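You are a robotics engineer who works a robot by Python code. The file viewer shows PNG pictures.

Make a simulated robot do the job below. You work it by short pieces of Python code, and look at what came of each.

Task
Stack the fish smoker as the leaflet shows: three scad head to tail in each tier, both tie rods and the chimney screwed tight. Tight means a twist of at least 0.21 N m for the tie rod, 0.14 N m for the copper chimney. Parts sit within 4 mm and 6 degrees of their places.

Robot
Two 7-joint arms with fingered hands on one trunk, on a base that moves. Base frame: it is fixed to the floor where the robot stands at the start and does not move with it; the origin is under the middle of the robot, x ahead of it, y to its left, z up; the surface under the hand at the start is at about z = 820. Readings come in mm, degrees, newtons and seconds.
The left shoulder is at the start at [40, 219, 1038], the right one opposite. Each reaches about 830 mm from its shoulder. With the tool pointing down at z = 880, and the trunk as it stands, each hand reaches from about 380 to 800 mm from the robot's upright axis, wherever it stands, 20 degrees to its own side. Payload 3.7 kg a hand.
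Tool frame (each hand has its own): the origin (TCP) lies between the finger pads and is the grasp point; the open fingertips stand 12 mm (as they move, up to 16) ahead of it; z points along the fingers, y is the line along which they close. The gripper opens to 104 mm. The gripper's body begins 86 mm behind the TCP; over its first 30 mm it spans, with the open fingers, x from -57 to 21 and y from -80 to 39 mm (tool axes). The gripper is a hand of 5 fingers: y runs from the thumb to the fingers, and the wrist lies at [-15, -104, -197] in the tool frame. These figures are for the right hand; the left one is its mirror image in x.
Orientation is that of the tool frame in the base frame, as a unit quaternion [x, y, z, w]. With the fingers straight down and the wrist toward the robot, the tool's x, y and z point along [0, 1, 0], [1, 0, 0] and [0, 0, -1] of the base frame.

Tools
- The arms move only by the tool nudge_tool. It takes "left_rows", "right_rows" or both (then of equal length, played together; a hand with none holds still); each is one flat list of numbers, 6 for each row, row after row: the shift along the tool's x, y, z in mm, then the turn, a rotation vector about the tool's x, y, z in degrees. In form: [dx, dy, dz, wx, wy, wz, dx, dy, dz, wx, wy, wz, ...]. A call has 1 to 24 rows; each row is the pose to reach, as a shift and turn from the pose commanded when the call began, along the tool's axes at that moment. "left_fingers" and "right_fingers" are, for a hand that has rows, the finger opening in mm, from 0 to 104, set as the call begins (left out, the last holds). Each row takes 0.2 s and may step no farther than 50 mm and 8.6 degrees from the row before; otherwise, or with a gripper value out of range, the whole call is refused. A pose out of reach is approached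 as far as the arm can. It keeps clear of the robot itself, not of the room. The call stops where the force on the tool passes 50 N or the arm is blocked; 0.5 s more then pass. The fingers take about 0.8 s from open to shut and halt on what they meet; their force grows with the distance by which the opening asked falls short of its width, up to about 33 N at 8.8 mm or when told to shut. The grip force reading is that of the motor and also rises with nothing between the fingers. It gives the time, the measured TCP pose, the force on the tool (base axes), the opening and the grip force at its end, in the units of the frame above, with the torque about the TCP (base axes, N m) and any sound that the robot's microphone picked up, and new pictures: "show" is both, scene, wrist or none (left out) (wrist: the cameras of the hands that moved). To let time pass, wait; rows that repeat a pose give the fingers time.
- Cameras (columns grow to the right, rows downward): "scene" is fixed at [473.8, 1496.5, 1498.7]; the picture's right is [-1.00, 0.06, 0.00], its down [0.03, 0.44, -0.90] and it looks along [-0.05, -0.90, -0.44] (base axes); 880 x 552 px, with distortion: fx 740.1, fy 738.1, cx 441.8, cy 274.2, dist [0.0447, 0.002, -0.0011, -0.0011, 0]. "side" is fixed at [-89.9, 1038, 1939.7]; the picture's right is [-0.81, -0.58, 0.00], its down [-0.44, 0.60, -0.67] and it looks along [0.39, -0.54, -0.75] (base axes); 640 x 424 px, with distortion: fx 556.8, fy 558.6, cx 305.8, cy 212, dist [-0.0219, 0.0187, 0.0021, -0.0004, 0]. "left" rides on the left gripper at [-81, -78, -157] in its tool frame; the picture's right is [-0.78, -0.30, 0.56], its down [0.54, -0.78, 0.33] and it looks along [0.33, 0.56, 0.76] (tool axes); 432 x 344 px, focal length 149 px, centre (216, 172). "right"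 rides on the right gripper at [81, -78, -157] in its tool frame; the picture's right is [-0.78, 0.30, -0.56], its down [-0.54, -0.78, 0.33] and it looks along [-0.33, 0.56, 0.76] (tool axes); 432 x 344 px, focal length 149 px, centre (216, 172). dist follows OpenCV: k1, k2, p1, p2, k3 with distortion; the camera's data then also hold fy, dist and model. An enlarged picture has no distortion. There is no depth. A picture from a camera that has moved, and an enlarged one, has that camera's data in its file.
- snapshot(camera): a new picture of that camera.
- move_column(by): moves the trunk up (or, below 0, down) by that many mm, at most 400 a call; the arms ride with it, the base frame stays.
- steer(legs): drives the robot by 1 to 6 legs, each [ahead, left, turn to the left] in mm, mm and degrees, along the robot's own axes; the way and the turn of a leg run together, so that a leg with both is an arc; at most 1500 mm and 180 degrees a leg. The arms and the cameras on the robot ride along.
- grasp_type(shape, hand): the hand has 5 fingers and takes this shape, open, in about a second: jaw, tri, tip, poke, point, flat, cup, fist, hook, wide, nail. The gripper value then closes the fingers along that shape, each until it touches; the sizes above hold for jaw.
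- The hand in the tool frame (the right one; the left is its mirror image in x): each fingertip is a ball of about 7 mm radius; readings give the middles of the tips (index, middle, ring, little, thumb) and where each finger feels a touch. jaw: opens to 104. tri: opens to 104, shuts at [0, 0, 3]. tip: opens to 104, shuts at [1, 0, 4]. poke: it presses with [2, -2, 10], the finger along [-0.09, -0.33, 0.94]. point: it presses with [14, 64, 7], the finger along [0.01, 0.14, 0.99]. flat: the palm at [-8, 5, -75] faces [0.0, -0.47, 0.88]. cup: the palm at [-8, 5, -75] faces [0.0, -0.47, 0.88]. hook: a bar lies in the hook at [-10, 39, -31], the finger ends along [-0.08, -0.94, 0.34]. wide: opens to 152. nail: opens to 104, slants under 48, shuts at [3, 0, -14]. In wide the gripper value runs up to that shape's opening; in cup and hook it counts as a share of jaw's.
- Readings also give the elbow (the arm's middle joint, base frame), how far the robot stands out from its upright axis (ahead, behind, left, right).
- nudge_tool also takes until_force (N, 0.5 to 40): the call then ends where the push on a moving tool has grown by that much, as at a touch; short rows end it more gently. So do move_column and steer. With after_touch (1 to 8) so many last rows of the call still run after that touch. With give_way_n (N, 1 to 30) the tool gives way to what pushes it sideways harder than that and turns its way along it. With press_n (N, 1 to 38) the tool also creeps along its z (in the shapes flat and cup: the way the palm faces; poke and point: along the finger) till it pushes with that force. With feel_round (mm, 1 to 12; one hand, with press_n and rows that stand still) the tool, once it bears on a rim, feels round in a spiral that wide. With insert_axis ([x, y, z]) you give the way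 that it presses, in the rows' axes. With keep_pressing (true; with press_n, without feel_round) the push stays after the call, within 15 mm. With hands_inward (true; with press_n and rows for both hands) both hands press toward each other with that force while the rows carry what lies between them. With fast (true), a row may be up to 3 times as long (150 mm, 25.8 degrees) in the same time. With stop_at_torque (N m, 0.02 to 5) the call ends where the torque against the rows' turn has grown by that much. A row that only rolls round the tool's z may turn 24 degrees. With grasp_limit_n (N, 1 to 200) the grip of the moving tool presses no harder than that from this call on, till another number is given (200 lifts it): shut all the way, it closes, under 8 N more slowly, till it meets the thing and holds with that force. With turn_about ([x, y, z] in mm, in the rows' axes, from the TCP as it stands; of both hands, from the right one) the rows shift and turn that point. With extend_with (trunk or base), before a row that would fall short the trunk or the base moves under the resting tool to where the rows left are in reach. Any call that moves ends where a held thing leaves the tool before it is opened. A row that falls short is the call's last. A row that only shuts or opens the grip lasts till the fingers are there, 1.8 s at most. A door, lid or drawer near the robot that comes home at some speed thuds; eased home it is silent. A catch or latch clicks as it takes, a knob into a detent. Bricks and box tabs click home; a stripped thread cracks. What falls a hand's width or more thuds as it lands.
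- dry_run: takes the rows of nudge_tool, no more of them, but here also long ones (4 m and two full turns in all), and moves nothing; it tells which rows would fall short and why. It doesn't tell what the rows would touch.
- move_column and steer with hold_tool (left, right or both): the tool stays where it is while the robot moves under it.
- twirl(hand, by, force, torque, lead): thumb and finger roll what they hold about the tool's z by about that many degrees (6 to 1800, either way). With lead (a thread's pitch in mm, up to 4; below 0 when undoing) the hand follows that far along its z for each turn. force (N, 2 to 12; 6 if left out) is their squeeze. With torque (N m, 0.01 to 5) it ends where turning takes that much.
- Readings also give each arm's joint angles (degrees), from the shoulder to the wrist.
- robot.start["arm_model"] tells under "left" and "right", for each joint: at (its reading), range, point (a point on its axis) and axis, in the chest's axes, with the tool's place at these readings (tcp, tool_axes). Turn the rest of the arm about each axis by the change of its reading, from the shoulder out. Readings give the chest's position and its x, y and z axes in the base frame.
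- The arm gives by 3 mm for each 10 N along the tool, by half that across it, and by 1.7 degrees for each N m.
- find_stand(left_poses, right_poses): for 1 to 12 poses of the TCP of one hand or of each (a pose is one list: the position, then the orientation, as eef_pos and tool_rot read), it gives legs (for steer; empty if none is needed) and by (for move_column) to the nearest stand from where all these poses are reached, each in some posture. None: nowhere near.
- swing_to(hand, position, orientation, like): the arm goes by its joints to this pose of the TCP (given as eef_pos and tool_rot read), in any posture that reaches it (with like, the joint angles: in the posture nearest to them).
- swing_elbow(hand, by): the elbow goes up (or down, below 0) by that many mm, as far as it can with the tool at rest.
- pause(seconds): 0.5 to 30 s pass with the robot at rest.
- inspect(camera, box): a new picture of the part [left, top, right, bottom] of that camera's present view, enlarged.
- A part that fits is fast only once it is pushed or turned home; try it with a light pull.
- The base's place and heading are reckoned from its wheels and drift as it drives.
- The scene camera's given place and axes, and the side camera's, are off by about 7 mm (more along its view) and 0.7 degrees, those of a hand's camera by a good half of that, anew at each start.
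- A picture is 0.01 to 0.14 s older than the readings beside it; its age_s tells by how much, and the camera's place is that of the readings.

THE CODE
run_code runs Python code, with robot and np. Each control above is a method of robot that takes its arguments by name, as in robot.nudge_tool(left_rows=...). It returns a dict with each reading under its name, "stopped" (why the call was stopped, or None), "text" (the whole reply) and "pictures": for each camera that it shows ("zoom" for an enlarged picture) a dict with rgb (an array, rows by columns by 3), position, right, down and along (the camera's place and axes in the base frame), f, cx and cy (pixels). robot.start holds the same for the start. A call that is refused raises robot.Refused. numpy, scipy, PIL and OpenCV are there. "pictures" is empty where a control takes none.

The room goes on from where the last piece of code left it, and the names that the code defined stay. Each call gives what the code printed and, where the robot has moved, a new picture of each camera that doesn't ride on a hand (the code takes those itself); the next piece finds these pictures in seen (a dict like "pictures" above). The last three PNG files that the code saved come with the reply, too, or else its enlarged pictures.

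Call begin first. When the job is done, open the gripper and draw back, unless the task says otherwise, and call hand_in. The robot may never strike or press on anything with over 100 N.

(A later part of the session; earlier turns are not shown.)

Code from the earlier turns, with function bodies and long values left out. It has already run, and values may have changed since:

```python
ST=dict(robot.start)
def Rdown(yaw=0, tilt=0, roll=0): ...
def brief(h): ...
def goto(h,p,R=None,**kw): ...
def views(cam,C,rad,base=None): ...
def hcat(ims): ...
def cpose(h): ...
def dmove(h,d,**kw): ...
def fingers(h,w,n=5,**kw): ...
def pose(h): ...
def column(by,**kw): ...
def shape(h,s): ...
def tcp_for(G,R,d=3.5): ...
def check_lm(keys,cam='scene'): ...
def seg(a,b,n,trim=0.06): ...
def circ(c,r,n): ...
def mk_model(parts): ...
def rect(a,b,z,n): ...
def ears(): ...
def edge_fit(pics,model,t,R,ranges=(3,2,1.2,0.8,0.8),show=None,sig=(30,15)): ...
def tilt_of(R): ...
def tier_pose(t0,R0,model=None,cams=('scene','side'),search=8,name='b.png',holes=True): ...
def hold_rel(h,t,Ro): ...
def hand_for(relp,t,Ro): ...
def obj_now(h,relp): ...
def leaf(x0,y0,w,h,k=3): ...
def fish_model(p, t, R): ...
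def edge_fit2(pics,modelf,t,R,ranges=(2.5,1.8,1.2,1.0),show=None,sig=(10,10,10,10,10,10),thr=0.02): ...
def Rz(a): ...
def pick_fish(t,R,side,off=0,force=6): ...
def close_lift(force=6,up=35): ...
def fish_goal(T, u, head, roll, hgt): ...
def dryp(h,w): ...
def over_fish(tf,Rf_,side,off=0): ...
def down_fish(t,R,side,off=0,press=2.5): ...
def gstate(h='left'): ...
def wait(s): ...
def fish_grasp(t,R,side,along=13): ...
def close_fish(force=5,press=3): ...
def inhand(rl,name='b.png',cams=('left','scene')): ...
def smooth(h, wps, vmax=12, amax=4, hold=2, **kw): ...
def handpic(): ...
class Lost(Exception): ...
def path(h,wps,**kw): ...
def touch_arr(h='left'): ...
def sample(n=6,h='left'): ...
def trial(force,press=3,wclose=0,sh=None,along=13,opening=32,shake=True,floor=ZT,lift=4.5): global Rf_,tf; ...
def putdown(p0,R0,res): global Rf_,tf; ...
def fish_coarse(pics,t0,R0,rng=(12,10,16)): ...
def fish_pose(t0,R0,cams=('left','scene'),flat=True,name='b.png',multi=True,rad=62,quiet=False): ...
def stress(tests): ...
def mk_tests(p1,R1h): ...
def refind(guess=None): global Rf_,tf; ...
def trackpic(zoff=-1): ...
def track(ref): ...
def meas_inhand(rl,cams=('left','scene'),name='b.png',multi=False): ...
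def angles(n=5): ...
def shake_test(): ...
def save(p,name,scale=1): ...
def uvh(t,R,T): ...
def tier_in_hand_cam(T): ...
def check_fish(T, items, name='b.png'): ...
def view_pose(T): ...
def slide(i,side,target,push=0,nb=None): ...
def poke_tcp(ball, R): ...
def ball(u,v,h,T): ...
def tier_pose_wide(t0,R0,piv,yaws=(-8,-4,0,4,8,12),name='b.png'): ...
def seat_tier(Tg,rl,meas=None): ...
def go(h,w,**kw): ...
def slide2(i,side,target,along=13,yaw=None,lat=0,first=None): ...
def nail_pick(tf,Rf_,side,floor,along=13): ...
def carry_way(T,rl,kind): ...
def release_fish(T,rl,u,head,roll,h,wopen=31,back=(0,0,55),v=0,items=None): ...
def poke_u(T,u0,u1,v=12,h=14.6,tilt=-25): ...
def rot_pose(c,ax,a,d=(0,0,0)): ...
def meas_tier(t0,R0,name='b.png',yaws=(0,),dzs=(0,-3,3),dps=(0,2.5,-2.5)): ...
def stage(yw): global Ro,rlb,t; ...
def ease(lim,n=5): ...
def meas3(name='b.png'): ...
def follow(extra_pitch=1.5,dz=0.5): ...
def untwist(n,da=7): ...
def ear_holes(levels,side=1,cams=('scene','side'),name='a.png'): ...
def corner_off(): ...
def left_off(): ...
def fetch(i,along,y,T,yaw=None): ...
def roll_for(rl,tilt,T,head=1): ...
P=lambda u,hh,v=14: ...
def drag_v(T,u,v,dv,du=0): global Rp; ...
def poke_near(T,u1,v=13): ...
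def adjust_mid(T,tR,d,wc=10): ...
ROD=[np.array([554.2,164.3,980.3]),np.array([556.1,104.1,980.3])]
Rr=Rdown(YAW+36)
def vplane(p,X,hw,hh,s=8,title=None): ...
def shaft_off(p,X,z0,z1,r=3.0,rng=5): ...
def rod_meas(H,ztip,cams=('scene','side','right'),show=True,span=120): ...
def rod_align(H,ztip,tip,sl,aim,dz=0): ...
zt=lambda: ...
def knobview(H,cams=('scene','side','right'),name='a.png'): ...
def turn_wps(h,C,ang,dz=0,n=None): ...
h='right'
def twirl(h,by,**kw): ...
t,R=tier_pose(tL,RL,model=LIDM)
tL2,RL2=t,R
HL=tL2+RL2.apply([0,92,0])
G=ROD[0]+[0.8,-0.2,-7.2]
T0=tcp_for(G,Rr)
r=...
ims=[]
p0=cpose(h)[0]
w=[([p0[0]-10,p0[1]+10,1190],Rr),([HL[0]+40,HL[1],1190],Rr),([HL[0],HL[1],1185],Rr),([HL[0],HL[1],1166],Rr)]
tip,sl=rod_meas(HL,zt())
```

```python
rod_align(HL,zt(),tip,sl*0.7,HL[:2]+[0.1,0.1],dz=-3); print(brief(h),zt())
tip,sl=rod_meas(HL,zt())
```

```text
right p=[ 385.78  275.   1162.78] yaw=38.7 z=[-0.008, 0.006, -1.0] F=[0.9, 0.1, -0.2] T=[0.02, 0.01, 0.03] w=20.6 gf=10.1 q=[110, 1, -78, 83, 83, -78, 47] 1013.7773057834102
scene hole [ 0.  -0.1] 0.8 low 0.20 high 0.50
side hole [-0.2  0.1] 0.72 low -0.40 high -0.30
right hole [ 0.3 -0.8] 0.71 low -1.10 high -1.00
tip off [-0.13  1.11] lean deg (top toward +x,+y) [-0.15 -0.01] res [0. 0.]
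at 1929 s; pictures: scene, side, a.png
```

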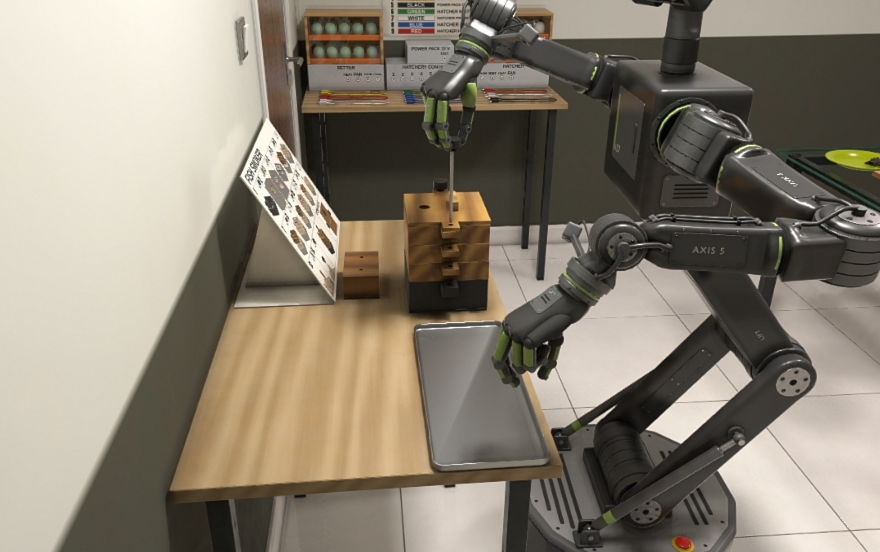

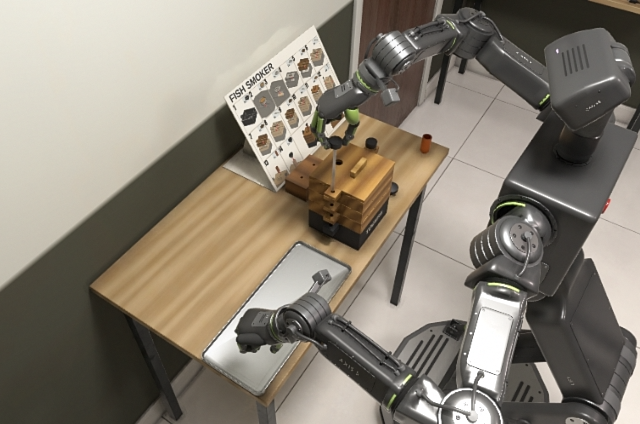

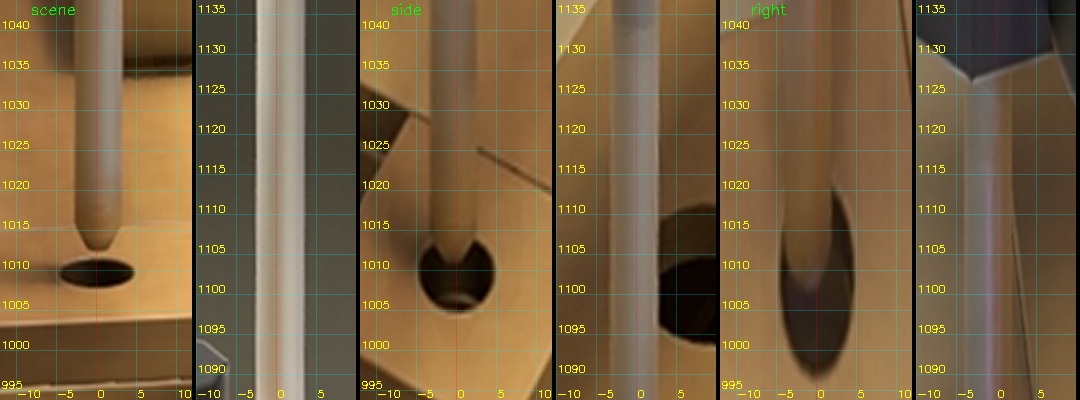

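```python
r=path(h,[(cpose(h)[0]+[0.2,-0.8,-1],None),(cpose(h)[0]+[0.2,-0.8,-30],None)],step=2.5,until_force=2.5); print(zt(),gstate(h))
tip,sl=rod_meas(HL,1011,span=92)
```

```text
right p=[ 386.48  274.6  1132.78] yaw=38.7 z=[-0.008, 0.006, -1.0] F=[-0.1, -0.5, -0.2] T=[0.0, -0.01, 0.01] w=20.6 gf=10.2 q=[107, 2, -80, 86, 80, -76, 50]
983.7773057834102 t=1931.6 w=20.6 gf=10.2 [9.8, 17.0, 4.2] [1.3, -21.8, 3.1] ['right_touch: [[6.9, 11.8, 5.0], [-7.3, 11.3, 3.8], -, -, [1.0, -14.8, 2.8]]']
scene hole [ 0.2 -0.2] 0.61 low -1.00 high 0.10
side hole [ 0.1 -0. ] 0.69 low -0.70 high 0.20
right hole [ 0.4 -1. ] 0.77 low -0.20 high -0.00
tip off [1.18 0.02] lean deg (top toward +x,+y) [-1.1  -0.03] res [0.02 0.01]
at 1932 s; pictures: scene, side, a.png
```

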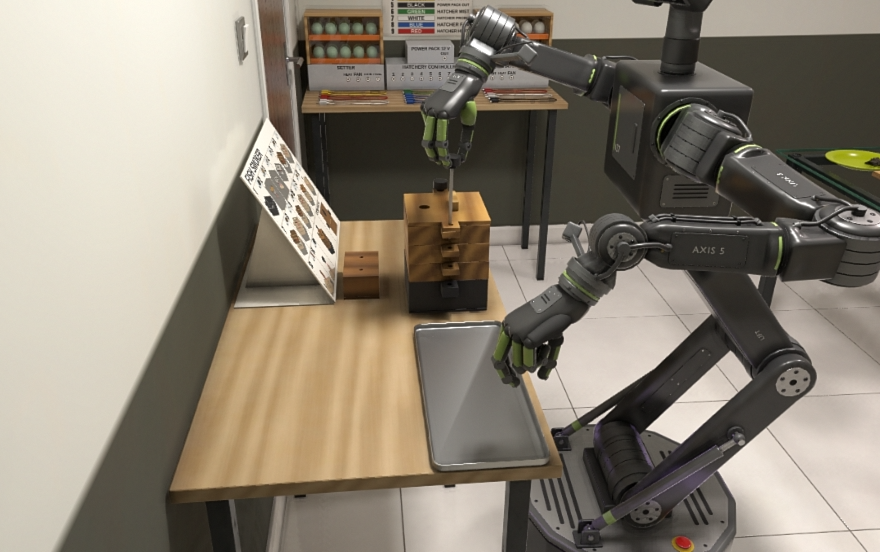

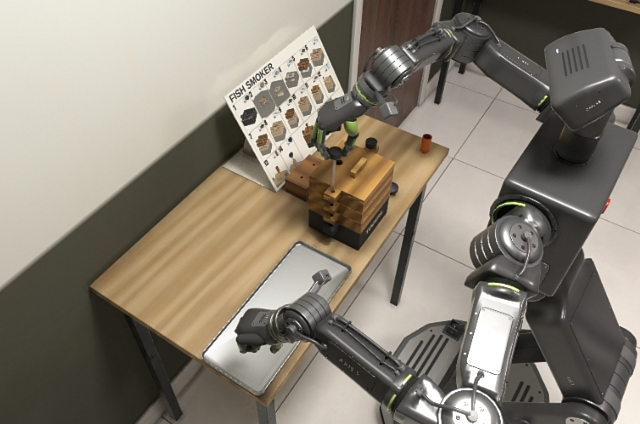

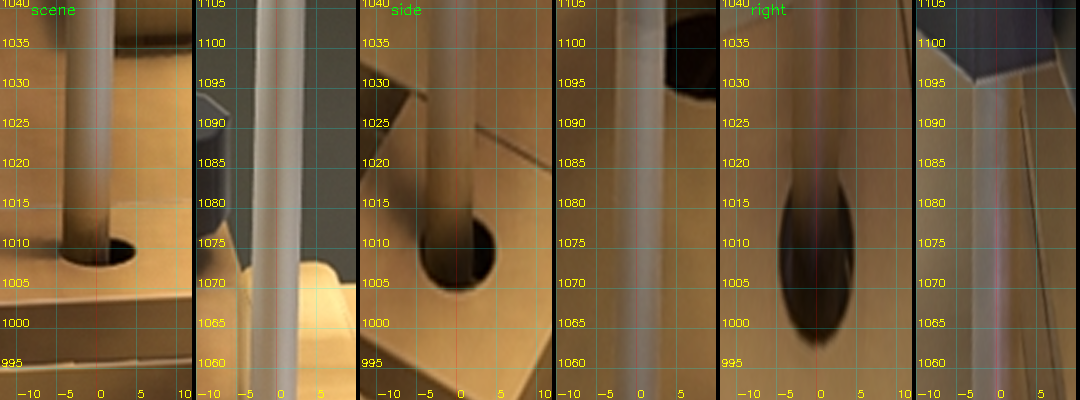

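```python
r=path(h,[(cpose(h)[0]+[0.7,0,-5],None),(cpose(h)[0]+[0.7,0,-35],None)],step=3,until_force=2.5); print(zt(),gstate(h))
if not r['stopped']:
    r=dmove(h,[0,0,-45],step=3,until_force=2.5); print(zt(), gstate(h))
ims=[]
for c in ('scene','side'):
    X=np.array([HL[0],HL[1],965.]); p=views(c,X,110)[1]; ims.append(vplane(p,X,30,100,4,c))
save(hcat(ims),'a.png')
```

```text
right p=[ 387.28  275.21 1095.18] yaw=38.7 z=[-0.008, 0.006, -1.0] F=[0.3, -0.6, -1.3] T=[0.01, -0.01, 0.0] w=21.6 gf=10.1 q=[104, 3, -82, 89, 76, -74, 52]
946.1773057834102 t=1934.4 w=21.6 gf=10.1 [9.9, 16.9, 5.2] [0.1, -20.7, 3.1] ['right_touch: [[7.7, 13.4, 4.4], [-7.9, 12.2, 3.5], -, -, [0.9, -15.2, 2.5]]']
right p=[ 386.98  273.61 1051.98] yaw=38.7 z=[-0.008, 0.006, -1.0] F=[0.0, 1.0, -0.3] T=[0.0, 0.01, 0.01] w=22.6 gf=10.1 q=[101, 4, -86, 92, 72, -71, 55]
902.9773057834102 t=1937.7 w=22.6 gf=10.1 [9.2, 17.3, 3.7] [-1.0, -20.0, 3.0] ['right_touch: [[7.1, 12.1, 2.9], [-7.6, 13.1, 3.9], -, -, [-0.7, -15.6, 2.9]]']
at 1938 s; pictures: scene, side, a.png
```

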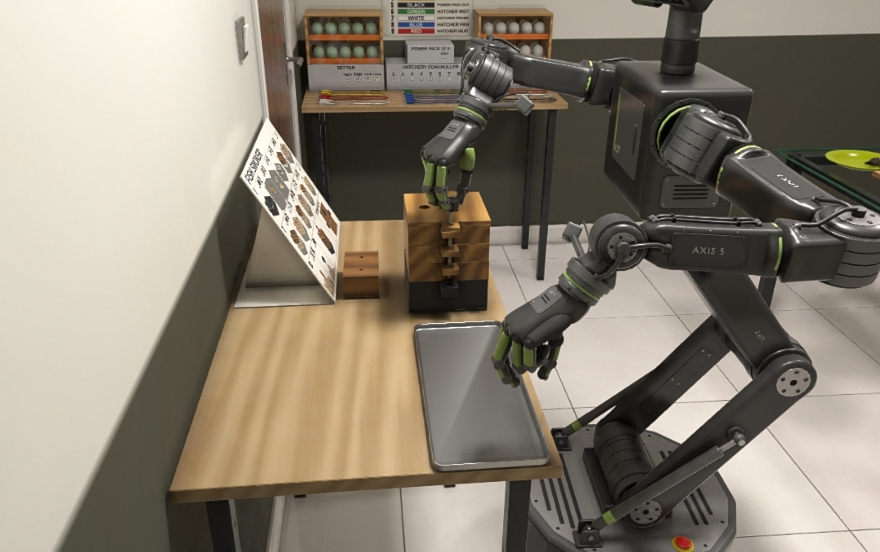

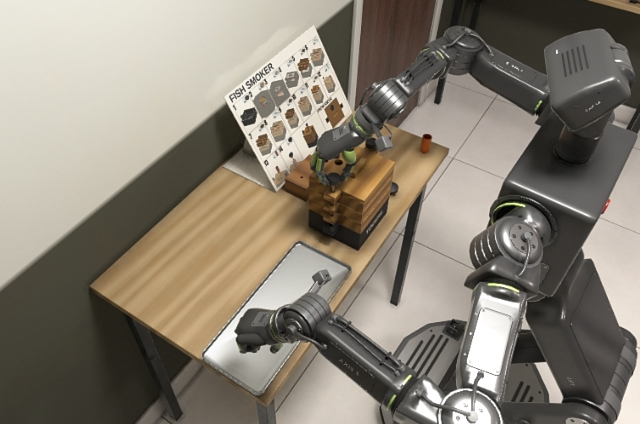

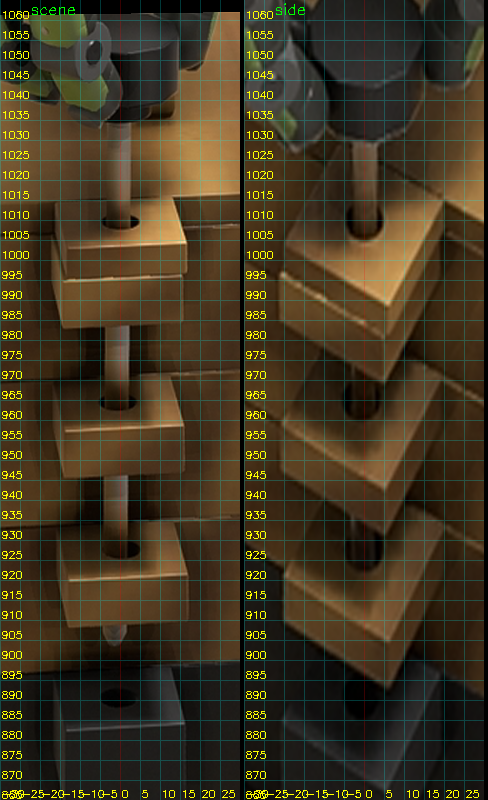

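```python
r=dmove(h,[0,0,-19],step=1.5,until_force=2.5); print(zt(), gstate(h))
if not r['stopped']:
    r=dmove(h,[0,0,-5],step=0.5,until_force=2.5); print(zt(), gstate(h))
wait(0.6); print(brief(h))
knobview(HL)
```

```text
right p=[ 387.78  273.31 1033.38] yaw=38.7 z=[-0.009, 0.009, -1.0] F=[0.3, -0.6, -0.4] T=[-0.01, -0.01, -0.03] w=21.6 gf=10.2 q=[99, 4, -88, 93, 69, -70, 56]
884.3773057834103 t=1940.7 w=21.6 gf=10.2 [9.2, 17.3, 3.7] [-0.2, -20.5, 2.6] ['right_touch: [[7.3, 12.4, 4.9], [-6.4, 13.2, 3.8], -, -, [0.1, -14.7, 3.2]]']
  > stopped in row 9 (right hand): the force on the tool changed by as much as was asked; the commanded pose now lies on the row's line, as far along as the tool got
STOPPED: stopped in row 9 (right hand): the force on the tool changed by as much as was asked; the commanded pose now lies on the row's line, as far along as the tool got
right p=[ 387.58  275.11 1030.38] yaw=38.7 z=[-0.008, 0.006, -1.0] F=[0.4, 0.4, -2.1] T=[-0.03, 0.02, 0.05] w=22.2 gf=10.0 q=[98, 3, -88, 93, 69, -69, 56]
881.3773057834103 t=1943.1 w=22.2 gf=10.0 [9.2, 17.3, 3.7] [0.3, -20.4, 2.8] ['right_touch: [[8.2, 13.0, 4.5], [-8.0, 12.3, 3.7], -, -, [-0.3, -15.3, 2.9]]']
right p=[ 387.58  275.11 1030.38] yaw=38.7 z=[-0.008, 0.006, -1.0] F=[-1.0, 0.9, -2.0] T=[-0.02, 0.02, -0.01] w=22.2 gf=10.3 q=[98, 3, -88, 93, 69, -69, 56]
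at 1944 s; pictures: scene, side, a.png
```

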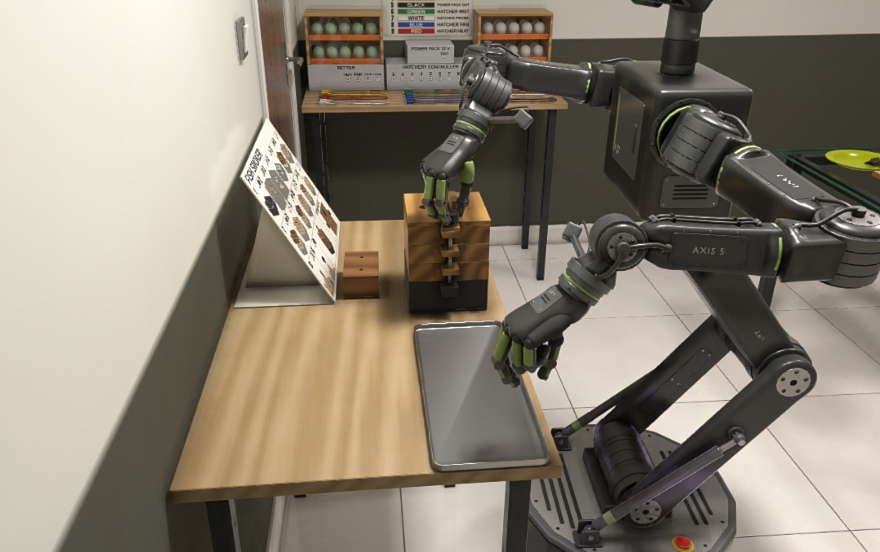

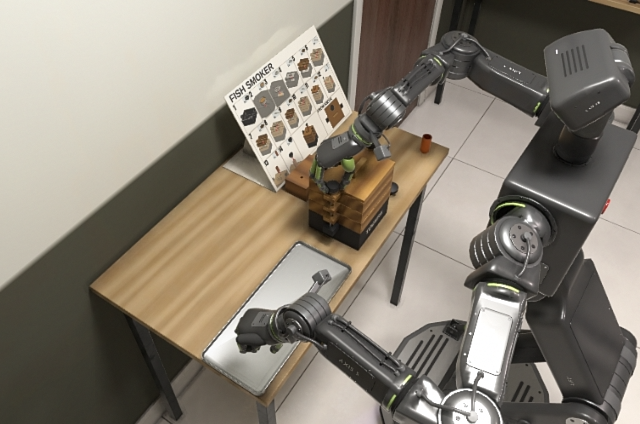

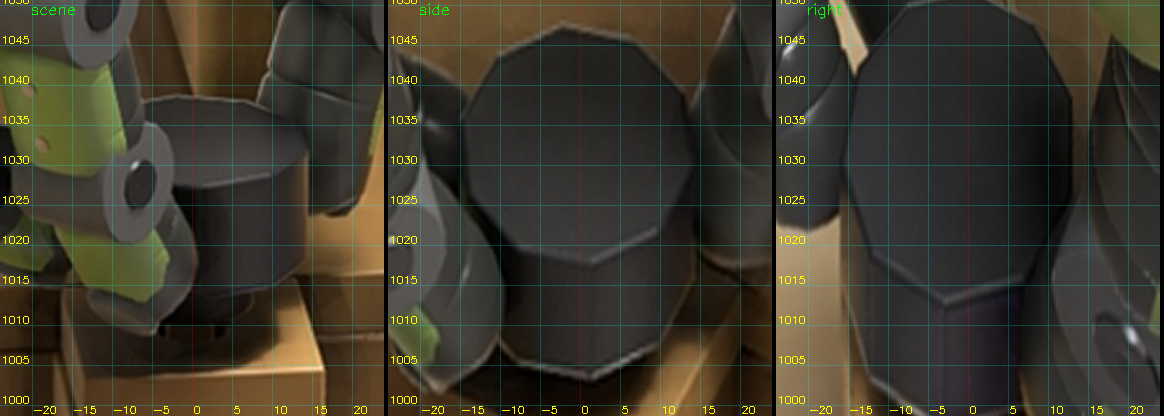

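```python
r=path(h,turn_wps(h,cpose(h)[0],-30,dz=-0.15),astep=6,hold=2,stop_at_torque=0.15); print(gstate(h))
fingers(h,48,4)
goto(h,[387.3,274.4,1050],Rdown(20),step=6,astep=4,hold=1)
shape(h,'tip'); fingers(h,44,4)
goto(h,[387.3,274.4,1029.3],Rdown(20),step=4,until_force=3)
r=twirl(h,540,force=6,torque=0.08,lead=1.3)
knobview(HL)
```

```text
right p=[ 387.58  274.91 1030.08] yaw=8.6 z=[-0.005, 0.012, -1.0] F=[-0.8, 1.8, 0.4] T=[-0.02, 0.01, 0.03] w=22.3 gf=10.2 q=[101, -5, -90, 90, 64, -87, 88]
t=1945.4 w=22.3 gf=10.2 [10.3, 16.5, 3.9] [0.3, -20.4, 2.8] ['right_touch: [[8.3, 12.0, 4.0], [-7.6, 13.7, 3.3], -, -, [-0.2, -15.4, 3.5]]']
right p=[ 387.39  272.41 1049.48] yaw=20.2 z=[-0.002, 0.001, -1.0] F=[0.3, -0.1, -0.7] T=[0.01, 0.0, 0.01] w=47.6 gf=0.1 q=[102, -1, -88, 92, 67, -81, 76]
right p=[ 386.28  274.3  1028.08] yaw=20.2 z=[-0.003, 0.002, -1.0] F=[-0.6, 0.5, -0.7] T=[-0.03, 0.0, -0.02] w=43.4 gf=0.0 q=[100, -1, -89, 92, 64, -80, 77]
  > fingers rolled: 538.0
  > strokes: 13
right p=[ 387.28  274.11 1025.58] yaw=20.2 z=[-0.003, 0.002, -1.0] F=[-0.1, -1.6, 0.6] T=[0.0, -0.03, -0.01] w=30.7 gf=0.1 q=[100, -1, -90, 92, 64, -80, 77]
at 1982 s; pictures: scene, side, a.png
```

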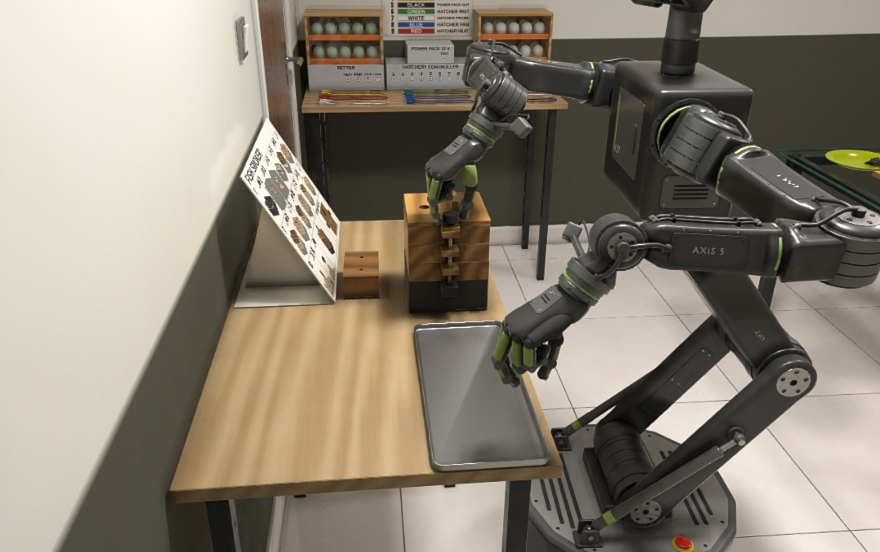

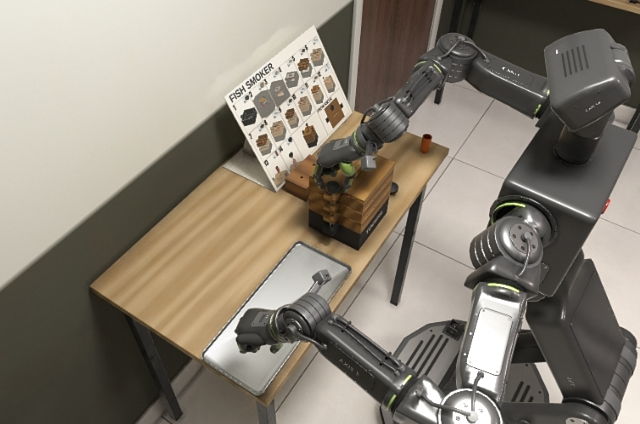

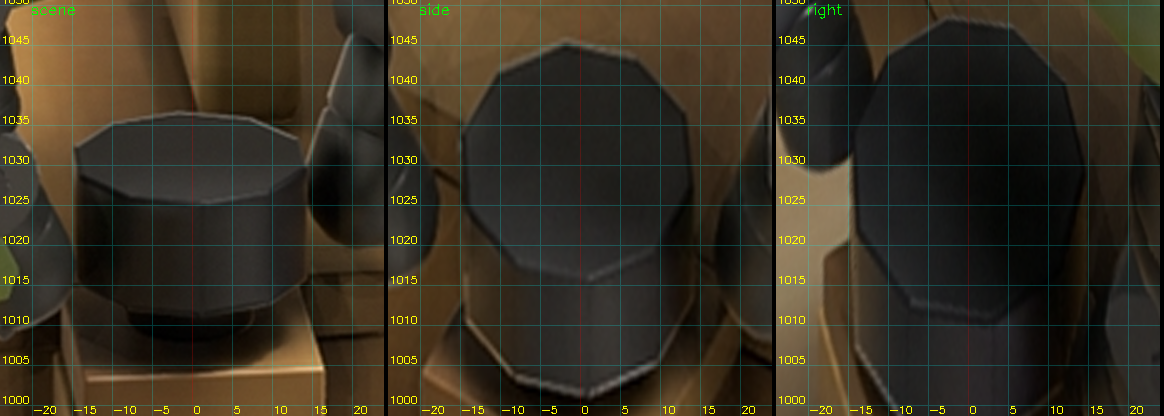

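```python
dmove(h,[0,-0.4,1.0],hold=1,quiet=True)
r=twirl(h,330,force=7,torque=0.08,lead=1.3)
def stackview(name='b.png'):
    save(views('scene',np.array([392,183,960.]),120)[1]['rgb'],name)
stackview(); knobview(HL)
```

```text
> fingers rolled: 328.0
  > strokes: 8
right p=[ 387.48  273.61 1025.88] yaw=20.2 z=[-0.003, 0.002, -1.0] F=[-0.6, 0.0, 0.8] T=[-0.02, 0.02, -0.03] w=27.0 gf=0.1 q=[100, -1, -89, 92, 64, -80, 77]
at 2001 s; pictures: scene, side, b.png, a.png
```

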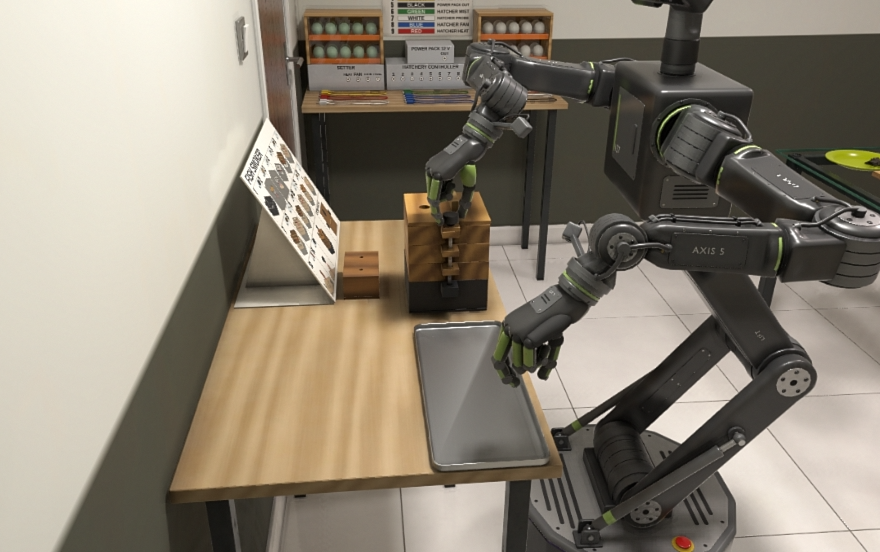

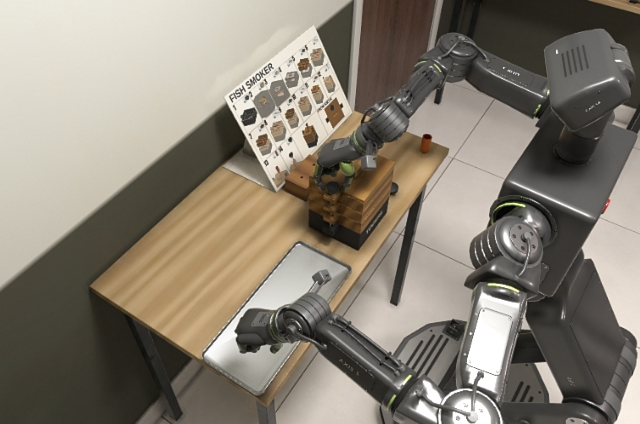

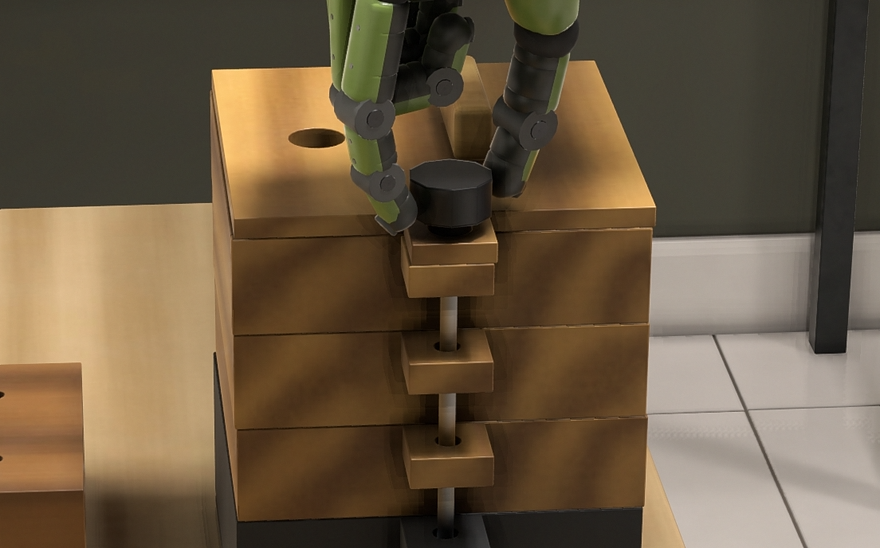

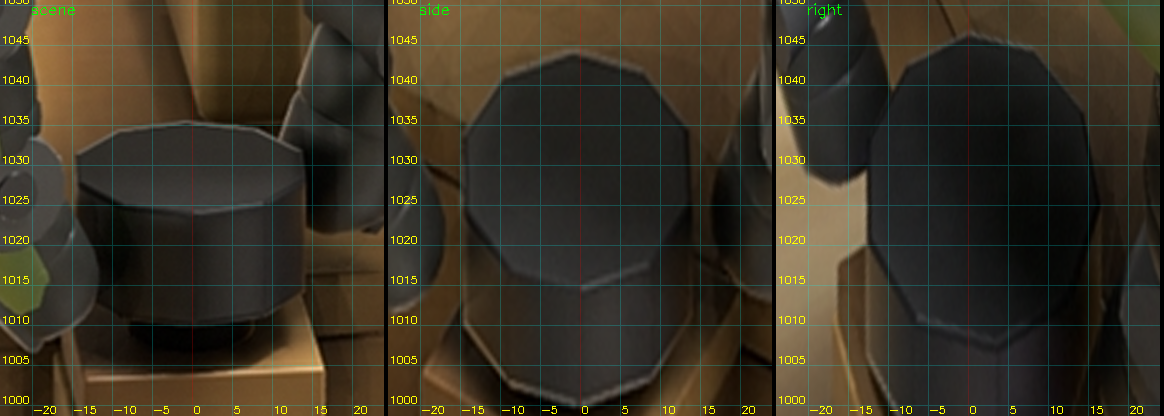

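```python
def mft(h,n=4):
    F=[];T=[]
    for i in range(n):
        wait(0.5); F.append(ST[h+'_wrist_force']); T.append(ST[h+'_wrist_torque'])
    return np.mean(F,0),np.mean(T,0)
def centre(h,k=0.3,n=2):
    for i in range(n):
        F,T=mft(h,2)
        if np.linalg.norm(F)<1.3: break
        dmove(h,F*np.array([k,k,0.3]),hold=1,quiet=True)
    return F
fingers(h,48,3)
goto(h,[387.3,273.8,1048],Rdown(35),step=6,astep=4,hold=1)
shape(h,'tri'); fingers(h,44,3)
goto(h,[387.3,273.8,1026.5],Rdown(35),step=4,until_force=3)
print('free',mft(h))
fingers(h,12,6,grasp_limit_n=16); print(gstate(h),brief(h))
print(centre(h)); print(mft(h))
def screw(h,total,lim,step=6,pitch=1.3):
    done=0
    while done<total-1e-6:
        r=path(h,turn_wps(h,cpose(h)[0],-step,dz=-pitch*step/360,n=2),astep=6,hold=1,quiet=True,stop_at_torque=0.2); done+=step
        F,T=mft(h,2); M=pose(h)[1].as_matrix()
        print('yaw %.1f'%np.degrees(np.arctan2(M[1,1],M[0,1])),'F',F.round(1),'T',T.round(3),'w',ST[h+'_gripper_width'],'gf',ST[h+'_finger_force'],ST[h+'_fingertips'][0],ST[h+'_fingertips'][4])
        if T[2]>lim or r['stopped']: return True
        if np.linalg.norm(F)>2.5: dmove(h,F*np.array([0.25,0.25,0.25]),quiet=True)
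    return False
screw(h,60,0.1,step=10)
stackview(); knobview(HL)
```

```text
right p=[ 388.28  274.81 1048.38] yaw=34.8 z=[0.004, -0.002, -1.0] F=[-0.1, -0.6, 0.3] T=[-0.01, -0.03, 0.0] w=46.6 gf=0.1 q=[100, 2, -87, 93, 69, -73, 60]
right p=[ 387.28  274.91 1026.68] yaw=35.2 z=[0.003, -0.004, -1.0] F=[-0.1, -0.4, 0.9] T=[0.01, -0.03, 0.03] w=43.8 gf=0.1 q=[98, 2, -88, 94, 66, -72, 61]
free (array([0.12, 0.23, 0.18]), array([-0.01,  0.02, -0.01]))
t=2012.0 w=23.4 gf=16.0 [8.3, 18.8, 3.9] [0.1, -18.8, 2.6] ['right_touch: [[6.5, 14.6, 3.5], [-7.3, 13.0, 3.1], -, -, [-0.2, -13.9, 3.9]]'] right p=[ 387.18  274.91 1026.48] yaw=35.2 z=[0.003, -0.004, -1.0] F=[-0.9, 0.2, -0.3] T=[-0.01, 0.0, 0.03] w=23.4 gf=16.0 q=[98, 2, -88, 94, 66, -72, 61]
[-0.7   0.1   0.35]
(array([-0.38,  0.3 , -0.07]), array([ 0.01, -0.  , -0.  ]))
yaw 25.1 F [0.1 2.7 0.3] T [ 0.04 -0.01  0.03] w 22.9 gf 16.2 [8.3, 18.8, 3.9] [0.1, -18.8, 2.6]
yaw 15.2 F [ 0.1  1.6 -0.8] T [-0.01  0.01  0.03] w 22.9 gf 15.3 [9.8, 17.0, 3.0] [-1.1, -18.6, 2.5]
yaw 5.1 F [ 2.7 -0.5 -0.5] T [-0.02 -0.01  0.01] w 22.8 gf 16.3 [8.9, 17.8, 3.4] [-0.1, -19.3, 3.0]
yaw -5.1 F [-0.2  0.2  0.3] T [0.   0.   0.05] w 22.8 gf 15.9 [8.5, 17.5, 2.8] [-0.1, -19.3, 3.0]
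yaw -15.3 F [-0.  -0.2  0.3] T [-0.01 -0.03  0.02] w 21.8 gf 15.7 [8.5, 17.8, 3.0] [-0.5, -20.1, 2.6]
yaw -25.1 F [0.2 1.  0.8] T [-0.02 -0.04  0.02] w 21.7 gf 16.2 [8.5, 17.8, 3.0] [0.0, -20.2, 3.2]
at 2027 s; pictures: scene, side, b.png, a.png
```

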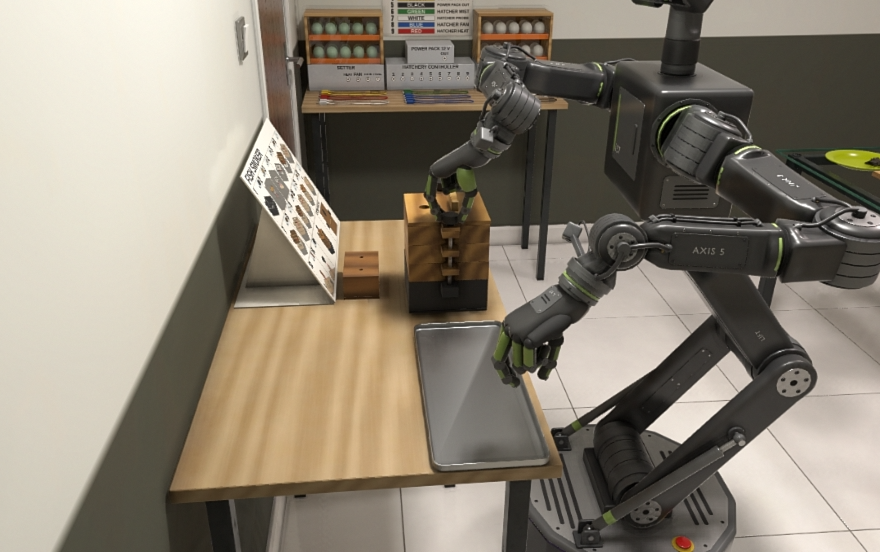

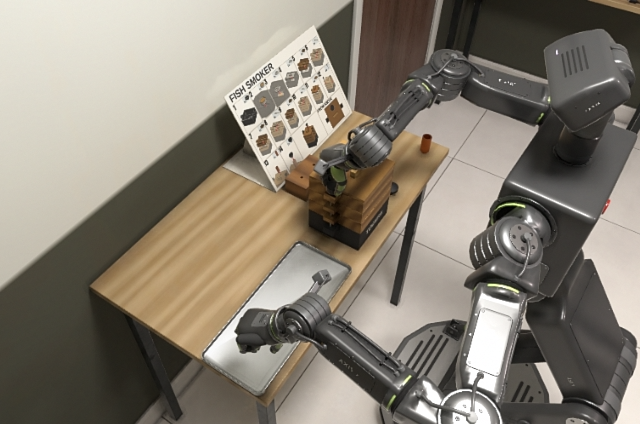

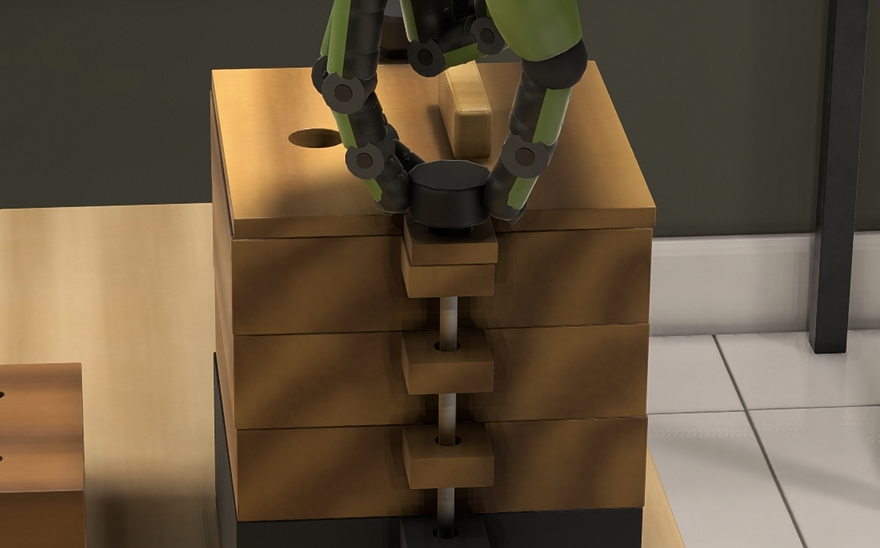

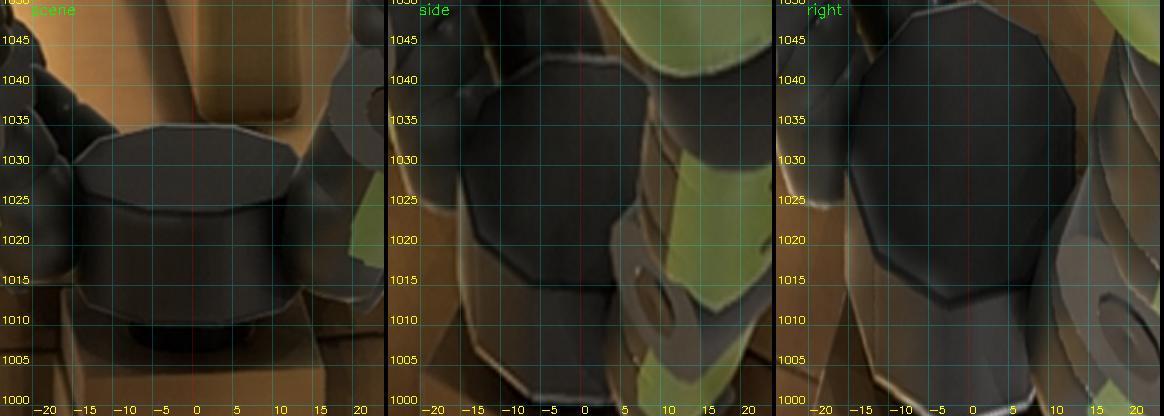

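```python
def yaw_of(h):
    M=cpose(h)[1].as_matrix(); return np.degrees(np.arctan2(M[1,1],M[0,1]))
def regrip(h,back=72,lim=16,op=44,close=12):
    fingers(h,op,3)
    path(h,turn_wps(h,cpose(h)[0],back),astep=8,hold=1,quiet=True)
    fingers(h,close,5,grasp_limit_n=lim); centre(h); print('regrip',gstate(h),brief(h))
regrip(h)
if not screw(h,72,0.1,step=9):
    regrip(h); screw(h,72,0.1,step=6)
stackview(); knobview(HL)
```

```text
regrip t=2036.7 w=19.7 gf=16.3 [9.0, 16.5, 5.0] [-0.8, -19.9, 2.1] ['right_touch: [[6.8, 12.8, 5.2], [-6.9, 13.3, 3.9], -, -, [-0.1, -14.8, 3.2]]'] right p=[ 387.28  273.91 1025.98] yaw=47.0 z=[0.006, -0.002, -1.0] F=[1.5, -0.4, 0.9] T=[-0.01, -0.04, -0.03] w=19.7 gf=16.3 q=[98, 5, -87, 92, 71, -66, 46]
yaw 38.1 F [ 0.8 -0.9  0.6] T [ 0.01 -0.01  0.02] w 19.8 gf 16.1 [8.5, 15.6, 4.2] [-1.0, -20.4, 3.8]
yaw 29.0 F [ 0.2 -1.2  0.2] T [-0.03  0.01  0.01] w 19.8 gf 15.2 [8.5, 15.6, 4.2] [-1.0, -20.4, 3.8]
yaw 19.7 F [ 1.8 -1.5  0.4] T [ 0.   -0.01  0.03] w 20.4 gf 16.9 [8.6, 17.3, 3.8] [-0.4, -19.5, 2.7]
yaw 10.9 F [ 1.4 -2.   0. ] T [-0.03 -0.01  0.01] w 20.1 gf 16.1 [8.6, 17.3, 3.8] [-1.4, -19.8, 2.9]
yaw 2.1 F [ 2.9 -0.8 -0.8] T [ 0.   -0.02  0.03] w 19.7 gf 16.3 [8.6, 17.3, 3.8] [-0.7, -20.2, 3.3]
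yaw -6.9 F [ 0.9 -1.6 -0.4] T [ 0.03 -0.01  0.04] w 19.7 gf 16.1 [8.6, 17.3, 3.8] [-0.7, -20.2, 3.3]
yaw -15.7 F [-0.6 -1.   0.4] T [0.01 0.01 0.02] w 19.7 gf 16.2 [9.9, 15.4, 4.3] [-1.8, -20.9, 3.1]
yaw -25.0 F [-0.9 -0.9  0.2] T [-0.01  0.01  0.03] w 19.7 gf 15.8 [8.9, 16.4, 4.3] [-1.8, -20.9, 3.1]
regrip t=2060.7 w=19.4 gf=16.2 [9.4, 16.1, 4.0] [-0.1, -21.3, 2.5] ['right_touch: [[6.9, 13.3, 3.6], [-6.2, 13.2, 4.2], -, -, [0.1, -14.8, 2.7]]'] right p=[ 387.18  275.21 1025.18] yaw=46.9 z=[0.003, -0.008, -1.0] F=[-0.4, 1.2, -0.2] T=[0.04, -0.03, 0.03] w=19.4 gf=16.2 q=[98, 5, -87, 92, 72, -66, 46]
yaw 41.0 F [-0.6  1.   0.1] T [ 0.02 -0.01  0.03] w 19.0 gf 15.7 [9.4, 16.1, 4.0] [0.1, -20.8, 2.6]
yaw 35.2 F [-0.5 -0.2 -0.1] T [ 0.03 -0.01  0.04] w 19.2 gf 16.1 [9.4, 16.1, 4.0] [0.1, -20.8, 2.6]
yaw 29.1 F [-0.2 -1.4 -0.6] T [-0.01 -0.01  0.02] w 19.1 gf 16.2 [9.4, 16.1, 4.0] [0.2, -21.1, 3.3]
yaw 23.2 F [ 0.6 -1.5  0.3] T [-0.01  0.    0.04] w 19.1 gf 15.8 [9.4, 16.1, 4.0] [0.2, -21.1, 3.3]
yaw 17.2 F [ 0.4 -1.4 -0. ] T [0.01 0.01 0.04] w 19.1 gf 16.1 [9.4, 16.1, 4.0] [0.2, -21.1, 3.3]
yaw 11.2 F [ 2.8 -1.  -0.3] T [-0.01 -0.01  0.04] w 19.1 gf 15.5 [8.7, 15.1, 3.9] [-0.1, -20.1, 3.1]
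yaw 4.8 F [-0.4 -1.   0.1] T [ 0.01 -0.01  0.03] w 19.1 gf 16.5 [8.7, 16.1, 5.2] [-0.1, -20.1, 3.1]
yaw -0.9 F [ 1.1 -0.7  0.4] T [ 0.02 -0.02  0.04] w 19.0 gf 15.9 [9.0, 15.2, 3.7] [-0.1, -20.7, 3.5]
yaw -6.9 F [ 0.  -0.6 -0.1] T [ 0.01 -0.01  0.04] w 18.2 gf 16.2 [9.0, 15.2, 3.7] [-0.1, -20.7, 3.5]
yaw -12.8 F [ 0.5 -0.8  0.3] T [ 0.01 -0.01  0.05] w 18.4 gf 15.7 [9.0, 15.2, 3.7] [0.1, -20.7, 3.0]
yaw -18.8 F [-1.  -1.2  0.4] T [0.01 0.02 0.04] w 18.4 gf 16.5 [9.0, 15.2, 3.7] [0.1, -20.7, 3.0]
yaw -25.1 F [-0.6 -1.2  0.2] T [0.03 0.03 0.03] w 18.4 gf 16.0 [9.0, 15.2, 3.7] [0.9, -21.5, 2.9]
at 2082 s; pictures: scene, side, b.png, a.png
```

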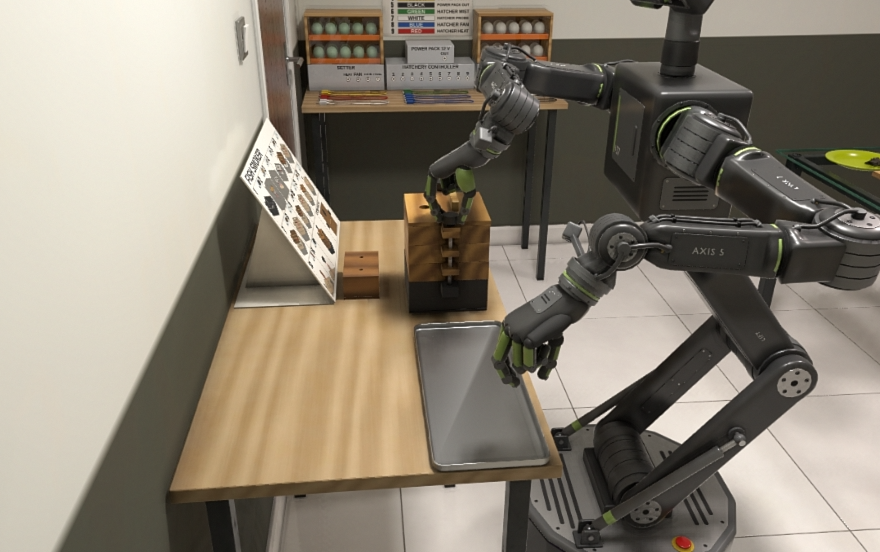

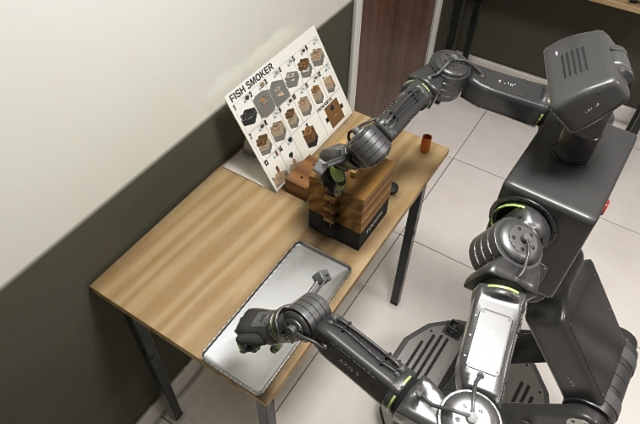

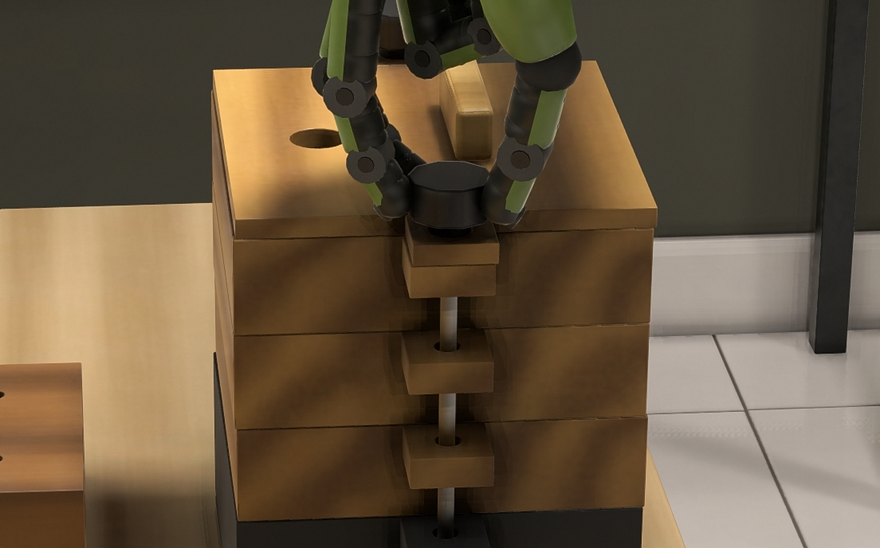

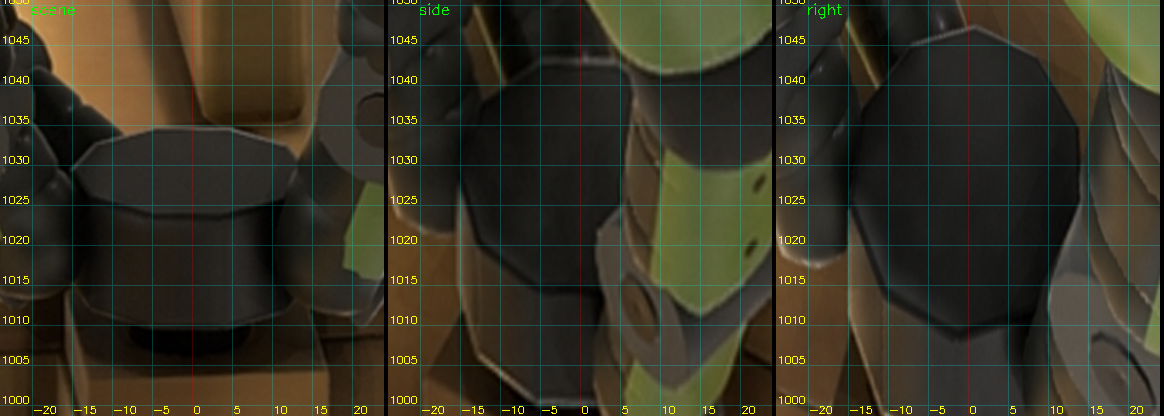

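```python
regrip(h)
screw(h,72,0.1,step=6)
stackview(); knobview(HL)
```

```text
regrip t=2090.4 w=21.2 gf=15.7 [9.8, 17.3, 4.3] [0.0, -21.1, 3.4] ['right_touch: [[6.0, 14.0, 4.3], [-5.6, 12.3, 4.0], -, -, [0.6, -15.9, 3.1]]'] right p=[ 387.78  273.91 1026.28] yaw=46.9 z=[-0.001, -0.004, -1.0] F=[0.7, -0.7, 0.1] T=[0.0, -0.01, -0.01] w=21.2 gf=15.7 q=[96, 5, -87, 92, 71, -66, 46]
yaw 40.8 F [-0.2 -0.4  0.4] T [-0.03  0.02  0.09] w 20.2 gf 16.2 [9.6, 17.4, 4.1] [-0.2, -20.6, 3.2]
yaw 35.1 F [-0.5 -2.8 -0.4] T [-0.03  0.03  0.06] w 20.1 gf 16.3 [10.4, 17.4, 4.5] [0.9, -21.4, 2.8]
yaw 29.3 F [-0.4 -3.2  0.5] T [-0.01  0.01  0.04] w 20.5 gf 16.1 [9.8, 16.1, 3.5] [0.9, -21.4, 2.8]
yaw 22.9 F [-0.2 -0.6 -0.4] T [0.03 0.   0.06] w 20.5 gf 15.7 [10.3, 16.6, 4.5] [1.6, -21.4, 3.1]
yaw 17.2 F [-0.6 -0.4  0.2] T [ 0.01 -0.04  0.07] w 20.5 gf 16.1 [10.3, 16.6, 4.5] [1.5, -20.7, 2.8]
yaw 11.4 F [0.4 1.4 0.2] T [ 0.01 -0.01  0.07] w 19.6 gf 15.8 [8.9, 16.8, 4.8] [0.8, -20.7, 2.4]
yaw 5.3 F [0.1 1.8 0. ] T [ 0.01 -0.03  0.06] w 19.6 gf 16.3 [8.9, 16.8, 4.8] [0.8, -20.7, 2.4]
yaw -0.9 F [ 0.4  1.4 -0.1] T [ 0.03 -0.01  0.07] w 19.8 gf 16.4 [9.3, 16.8, 4.1] [0.8, -20.7, 2.4]
yaw -6.6 F [-0.5  0.1 -0.1] T [0.03 0.   0.08] w 19.9 gf 16.1 [9.8, 16.1, 4.3] [-0.6, -21.1, 2.8]
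yaw -12.7 F [-0.6 -0.4 -0.6] T [0.01 0.   0.07] w 20.1 gf 15.9 [9.8, 16.1, 4.3] [0.8, -20.5, 3.7]
yaw -19.0 F [-0.1 -1.5 -0.6] T [0.01 0.   0.07] w 20.1 gf 16.1 [9.8, 16.1, 4.3] [0.8, -20.5, 3.7]
yaw -24.8 F [-0.3 -2.   0.4] T [0.02 0.01 0.04] w 20.1 gf 16.0 [9.8, 16.1, 4.3] [0.8, -20.5, 3.7]
at 2115 s; pictures: scene, side, b.png, a.png
```

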